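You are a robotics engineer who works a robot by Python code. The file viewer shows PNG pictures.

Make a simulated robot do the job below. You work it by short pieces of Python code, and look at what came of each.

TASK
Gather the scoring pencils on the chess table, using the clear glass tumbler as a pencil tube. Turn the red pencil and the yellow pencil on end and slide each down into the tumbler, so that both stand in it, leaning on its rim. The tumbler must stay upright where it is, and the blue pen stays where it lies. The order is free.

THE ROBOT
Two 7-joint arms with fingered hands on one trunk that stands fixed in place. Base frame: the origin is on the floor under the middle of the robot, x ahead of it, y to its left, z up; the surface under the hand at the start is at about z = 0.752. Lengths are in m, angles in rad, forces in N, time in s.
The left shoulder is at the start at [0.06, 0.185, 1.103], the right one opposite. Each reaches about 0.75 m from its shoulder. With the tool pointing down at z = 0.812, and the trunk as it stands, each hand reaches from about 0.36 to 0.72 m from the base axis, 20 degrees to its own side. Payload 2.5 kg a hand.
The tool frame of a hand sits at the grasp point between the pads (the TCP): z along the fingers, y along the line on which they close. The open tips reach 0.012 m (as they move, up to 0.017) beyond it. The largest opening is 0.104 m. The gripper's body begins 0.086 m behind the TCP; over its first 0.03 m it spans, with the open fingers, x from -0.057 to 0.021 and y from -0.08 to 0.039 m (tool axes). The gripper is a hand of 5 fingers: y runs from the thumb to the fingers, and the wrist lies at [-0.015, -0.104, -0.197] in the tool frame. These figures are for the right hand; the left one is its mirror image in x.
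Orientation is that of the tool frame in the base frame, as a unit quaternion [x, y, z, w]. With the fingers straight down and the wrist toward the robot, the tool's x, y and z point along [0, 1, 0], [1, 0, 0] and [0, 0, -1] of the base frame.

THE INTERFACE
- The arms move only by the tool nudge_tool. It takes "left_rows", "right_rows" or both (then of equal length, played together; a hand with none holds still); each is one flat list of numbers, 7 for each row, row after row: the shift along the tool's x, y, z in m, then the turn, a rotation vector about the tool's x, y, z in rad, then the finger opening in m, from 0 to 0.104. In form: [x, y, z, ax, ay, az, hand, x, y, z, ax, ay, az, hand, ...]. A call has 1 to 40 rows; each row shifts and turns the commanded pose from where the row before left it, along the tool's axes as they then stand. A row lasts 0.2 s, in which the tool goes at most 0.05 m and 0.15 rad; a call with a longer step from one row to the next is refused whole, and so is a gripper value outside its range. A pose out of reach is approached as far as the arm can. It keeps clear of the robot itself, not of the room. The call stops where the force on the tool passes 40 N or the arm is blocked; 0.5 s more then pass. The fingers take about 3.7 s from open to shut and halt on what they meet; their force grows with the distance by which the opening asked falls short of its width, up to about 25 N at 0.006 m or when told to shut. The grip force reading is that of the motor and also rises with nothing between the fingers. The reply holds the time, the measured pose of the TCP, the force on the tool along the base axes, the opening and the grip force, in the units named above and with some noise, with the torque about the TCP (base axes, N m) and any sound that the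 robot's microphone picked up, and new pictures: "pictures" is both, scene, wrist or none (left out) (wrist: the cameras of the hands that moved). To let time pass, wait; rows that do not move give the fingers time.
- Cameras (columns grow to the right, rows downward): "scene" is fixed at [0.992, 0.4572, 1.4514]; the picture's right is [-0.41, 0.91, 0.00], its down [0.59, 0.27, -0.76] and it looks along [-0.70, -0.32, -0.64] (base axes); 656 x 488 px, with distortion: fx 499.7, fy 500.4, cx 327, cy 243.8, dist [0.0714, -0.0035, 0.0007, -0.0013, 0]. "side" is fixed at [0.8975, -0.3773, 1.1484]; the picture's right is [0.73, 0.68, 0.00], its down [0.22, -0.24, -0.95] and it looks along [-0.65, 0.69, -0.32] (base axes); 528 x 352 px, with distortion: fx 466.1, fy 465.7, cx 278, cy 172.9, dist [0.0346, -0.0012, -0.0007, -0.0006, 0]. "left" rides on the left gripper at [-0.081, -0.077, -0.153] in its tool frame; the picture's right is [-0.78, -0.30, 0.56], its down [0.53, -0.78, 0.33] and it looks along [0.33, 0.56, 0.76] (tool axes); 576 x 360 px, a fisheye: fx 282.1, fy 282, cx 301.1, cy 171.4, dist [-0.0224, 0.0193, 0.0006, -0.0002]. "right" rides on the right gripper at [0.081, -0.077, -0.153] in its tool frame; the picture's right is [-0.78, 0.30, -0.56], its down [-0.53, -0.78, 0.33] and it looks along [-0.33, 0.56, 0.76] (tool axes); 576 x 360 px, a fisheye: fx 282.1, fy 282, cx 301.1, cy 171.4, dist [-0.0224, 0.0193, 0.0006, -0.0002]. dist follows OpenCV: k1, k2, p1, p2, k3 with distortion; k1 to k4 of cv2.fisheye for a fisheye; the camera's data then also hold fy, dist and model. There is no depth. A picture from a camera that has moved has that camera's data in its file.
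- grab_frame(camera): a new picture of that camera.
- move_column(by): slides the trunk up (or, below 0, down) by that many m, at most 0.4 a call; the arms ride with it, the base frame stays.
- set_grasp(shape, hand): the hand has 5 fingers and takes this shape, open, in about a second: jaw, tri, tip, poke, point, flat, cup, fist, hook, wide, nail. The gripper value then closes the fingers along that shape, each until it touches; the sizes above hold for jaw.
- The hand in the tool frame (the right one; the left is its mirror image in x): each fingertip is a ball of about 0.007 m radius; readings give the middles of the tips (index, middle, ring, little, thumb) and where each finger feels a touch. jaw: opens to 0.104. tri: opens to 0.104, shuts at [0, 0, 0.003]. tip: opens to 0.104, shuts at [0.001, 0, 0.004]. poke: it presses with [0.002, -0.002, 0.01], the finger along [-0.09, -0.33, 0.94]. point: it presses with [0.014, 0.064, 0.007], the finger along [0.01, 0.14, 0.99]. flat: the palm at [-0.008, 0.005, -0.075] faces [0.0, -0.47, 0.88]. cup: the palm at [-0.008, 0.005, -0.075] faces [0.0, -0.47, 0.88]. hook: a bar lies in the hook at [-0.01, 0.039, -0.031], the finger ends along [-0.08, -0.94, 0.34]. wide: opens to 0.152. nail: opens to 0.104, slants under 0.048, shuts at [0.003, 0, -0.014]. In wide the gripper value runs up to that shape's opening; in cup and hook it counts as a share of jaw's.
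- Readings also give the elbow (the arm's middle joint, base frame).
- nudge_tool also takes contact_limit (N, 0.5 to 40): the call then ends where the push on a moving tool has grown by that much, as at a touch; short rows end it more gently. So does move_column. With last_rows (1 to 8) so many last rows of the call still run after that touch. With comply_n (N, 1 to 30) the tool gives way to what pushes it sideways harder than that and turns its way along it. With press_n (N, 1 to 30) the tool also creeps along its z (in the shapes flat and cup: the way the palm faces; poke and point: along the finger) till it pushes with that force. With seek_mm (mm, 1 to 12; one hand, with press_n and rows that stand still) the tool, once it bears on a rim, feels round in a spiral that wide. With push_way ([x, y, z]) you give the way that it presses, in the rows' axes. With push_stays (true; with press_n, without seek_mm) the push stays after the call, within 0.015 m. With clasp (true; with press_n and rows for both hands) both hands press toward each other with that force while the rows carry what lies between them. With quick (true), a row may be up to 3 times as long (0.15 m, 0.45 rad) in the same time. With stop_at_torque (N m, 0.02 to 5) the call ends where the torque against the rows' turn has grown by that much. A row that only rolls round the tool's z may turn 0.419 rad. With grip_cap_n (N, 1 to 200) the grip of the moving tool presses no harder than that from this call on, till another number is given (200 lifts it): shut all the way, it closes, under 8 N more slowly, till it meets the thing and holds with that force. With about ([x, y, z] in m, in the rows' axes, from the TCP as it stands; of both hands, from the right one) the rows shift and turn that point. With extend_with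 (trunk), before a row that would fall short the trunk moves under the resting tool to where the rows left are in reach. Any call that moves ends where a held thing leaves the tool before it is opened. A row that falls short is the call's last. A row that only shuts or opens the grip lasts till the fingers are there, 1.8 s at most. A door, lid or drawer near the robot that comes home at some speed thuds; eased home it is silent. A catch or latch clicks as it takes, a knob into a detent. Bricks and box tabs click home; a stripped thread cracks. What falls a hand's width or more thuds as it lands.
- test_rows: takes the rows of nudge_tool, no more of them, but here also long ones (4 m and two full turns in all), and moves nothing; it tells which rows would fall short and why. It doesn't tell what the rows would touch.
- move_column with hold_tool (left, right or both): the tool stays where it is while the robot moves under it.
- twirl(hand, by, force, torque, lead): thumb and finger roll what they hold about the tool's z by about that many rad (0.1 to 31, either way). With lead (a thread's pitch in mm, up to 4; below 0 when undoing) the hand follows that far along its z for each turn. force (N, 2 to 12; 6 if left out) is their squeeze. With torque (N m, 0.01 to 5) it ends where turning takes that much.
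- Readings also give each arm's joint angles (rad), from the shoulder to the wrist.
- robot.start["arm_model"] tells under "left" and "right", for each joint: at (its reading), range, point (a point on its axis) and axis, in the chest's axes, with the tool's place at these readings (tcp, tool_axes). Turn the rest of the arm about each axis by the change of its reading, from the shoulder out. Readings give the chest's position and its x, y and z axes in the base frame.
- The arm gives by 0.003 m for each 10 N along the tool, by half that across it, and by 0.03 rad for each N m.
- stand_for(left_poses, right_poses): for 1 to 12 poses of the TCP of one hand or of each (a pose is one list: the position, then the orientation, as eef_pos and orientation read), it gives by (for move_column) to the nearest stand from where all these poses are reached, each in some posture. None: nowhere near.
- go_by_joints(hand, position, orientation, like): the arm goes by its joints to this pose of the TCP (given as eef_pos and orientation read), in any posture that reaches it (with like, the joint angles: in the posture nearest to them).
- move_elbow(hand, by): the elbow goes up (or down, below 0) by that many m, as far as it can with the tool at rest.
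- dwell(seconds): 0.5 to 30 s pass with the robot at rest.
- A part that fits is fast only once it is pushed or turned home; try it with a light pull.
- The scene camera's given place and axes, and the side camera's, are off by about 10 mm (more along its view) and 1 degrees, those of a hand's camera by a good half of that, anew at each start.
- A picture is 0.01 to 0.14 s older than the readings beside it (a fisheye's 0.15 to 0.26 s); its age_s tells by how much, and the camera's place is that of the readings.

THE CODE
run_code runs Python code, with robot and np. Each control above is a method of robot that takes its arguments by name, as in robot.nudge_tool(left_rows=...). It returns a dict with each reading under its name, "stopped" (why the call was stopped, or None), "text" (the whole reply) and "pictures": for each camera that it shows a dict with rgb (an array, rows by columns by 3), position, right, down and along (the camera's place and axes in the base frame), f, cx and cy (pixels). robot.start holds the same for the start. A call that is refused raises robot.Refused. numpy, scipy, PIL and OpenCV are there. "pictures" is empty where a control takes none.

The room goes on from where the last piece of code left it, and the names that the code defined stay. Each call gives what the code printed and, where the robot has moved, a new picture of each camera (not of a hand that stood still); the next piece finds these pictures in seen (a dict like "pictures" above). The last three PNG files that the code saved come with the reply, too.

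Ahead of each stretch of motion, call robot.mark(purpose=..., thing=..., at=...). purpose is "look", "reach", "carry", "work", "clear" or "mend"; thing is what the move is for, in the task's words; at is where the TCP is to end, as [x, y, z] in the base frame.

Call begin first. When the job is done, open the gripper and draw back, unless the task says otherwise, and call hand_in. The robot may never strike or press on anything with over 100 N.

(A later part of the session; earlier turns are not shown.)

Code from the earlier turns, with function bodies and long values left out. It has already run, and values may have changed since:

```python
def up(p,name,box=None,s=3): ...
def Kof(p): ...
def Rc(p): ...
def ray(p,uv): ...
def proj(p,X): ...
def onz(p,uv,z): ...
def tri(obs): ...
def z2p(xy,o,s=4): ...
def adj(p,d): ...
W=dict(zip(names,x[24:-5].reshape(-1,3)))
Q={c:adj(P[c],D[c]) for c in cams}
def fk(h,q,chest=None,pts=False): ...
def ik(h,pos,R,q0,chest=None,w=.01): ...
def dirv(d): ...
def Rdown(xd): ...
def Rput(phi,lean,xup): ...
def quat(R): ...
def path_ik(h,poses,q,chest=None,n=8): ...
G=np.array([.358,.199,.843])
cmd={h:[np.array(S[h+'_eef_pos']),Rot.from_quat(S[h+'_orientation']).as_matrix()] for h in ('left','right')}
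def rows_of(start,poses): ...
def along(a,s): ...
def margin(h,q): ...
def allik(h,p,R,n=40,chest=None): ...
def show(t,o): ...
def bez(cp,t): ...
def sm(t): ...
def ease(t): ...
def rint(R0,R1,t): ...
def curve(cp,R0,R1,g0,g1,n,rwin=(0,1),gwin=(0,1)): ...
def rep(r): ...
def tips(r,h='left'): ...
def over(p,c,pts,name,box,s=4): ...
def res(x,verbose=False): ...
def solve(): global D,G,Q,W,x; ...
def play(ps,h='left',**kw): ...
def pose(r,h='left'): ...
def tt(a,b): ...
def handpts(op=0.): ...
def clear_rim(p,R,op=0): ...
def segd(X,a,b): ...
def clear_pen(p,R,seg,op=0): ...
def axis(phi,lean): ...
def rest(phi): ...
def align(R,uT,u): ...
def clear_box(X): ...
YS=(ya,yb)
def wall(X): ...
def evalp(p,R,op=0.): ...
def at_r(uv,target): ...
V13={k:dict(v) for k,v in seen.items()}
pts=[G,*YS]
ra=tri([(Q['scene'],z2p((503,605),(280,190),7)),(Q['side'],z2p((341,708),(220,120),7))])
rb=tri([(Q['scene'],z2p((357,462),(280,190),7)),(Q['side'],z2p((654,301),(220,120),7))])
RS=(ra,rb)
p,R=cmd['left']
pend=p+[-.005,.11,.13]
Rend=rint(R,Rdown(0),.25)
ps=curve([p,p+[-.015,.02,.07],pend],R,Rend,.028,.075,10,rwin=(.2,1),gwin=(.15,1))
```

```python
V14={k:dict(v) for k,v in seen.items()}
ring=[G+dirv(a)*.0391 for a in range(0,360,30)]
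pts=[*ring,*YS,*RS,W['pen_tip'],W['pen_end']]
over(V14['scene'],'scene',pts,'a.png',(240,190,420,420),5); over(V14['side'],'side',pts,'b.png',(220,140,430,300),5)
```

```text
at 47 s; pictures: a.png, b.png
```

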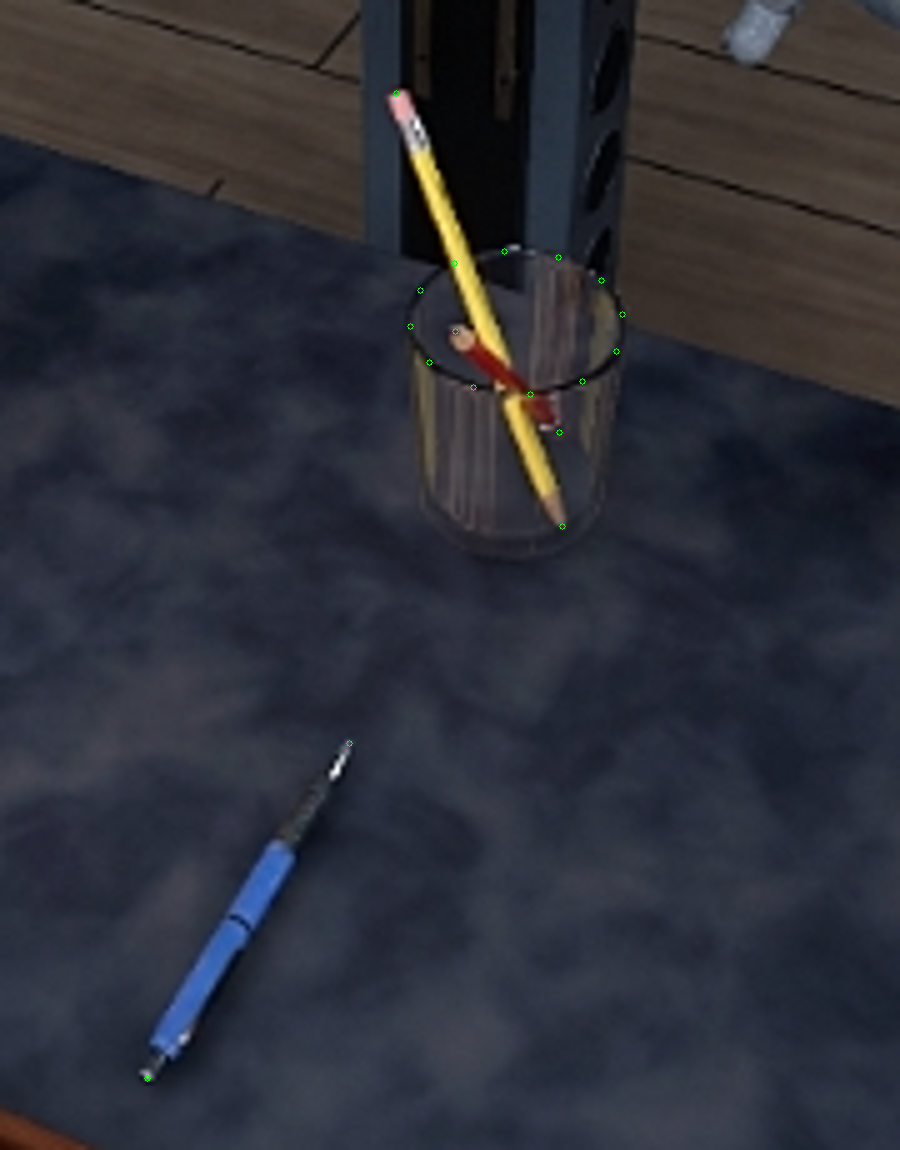

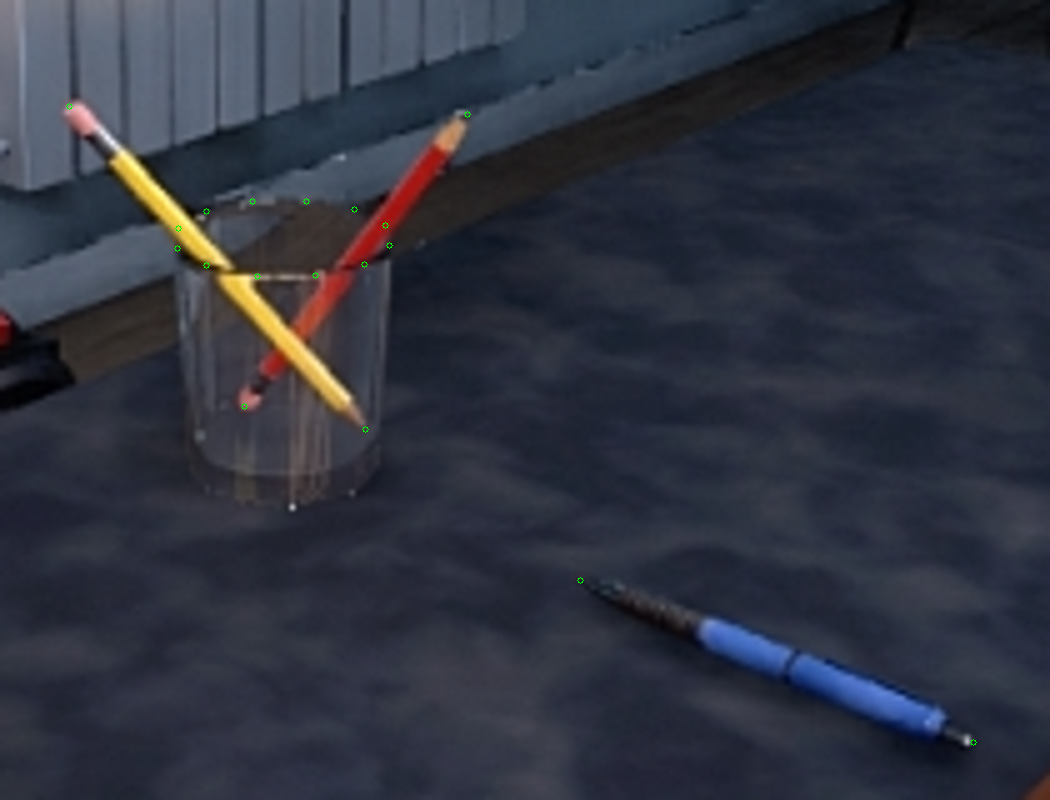

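Request:
hand_in()

```text
Handed in.
```

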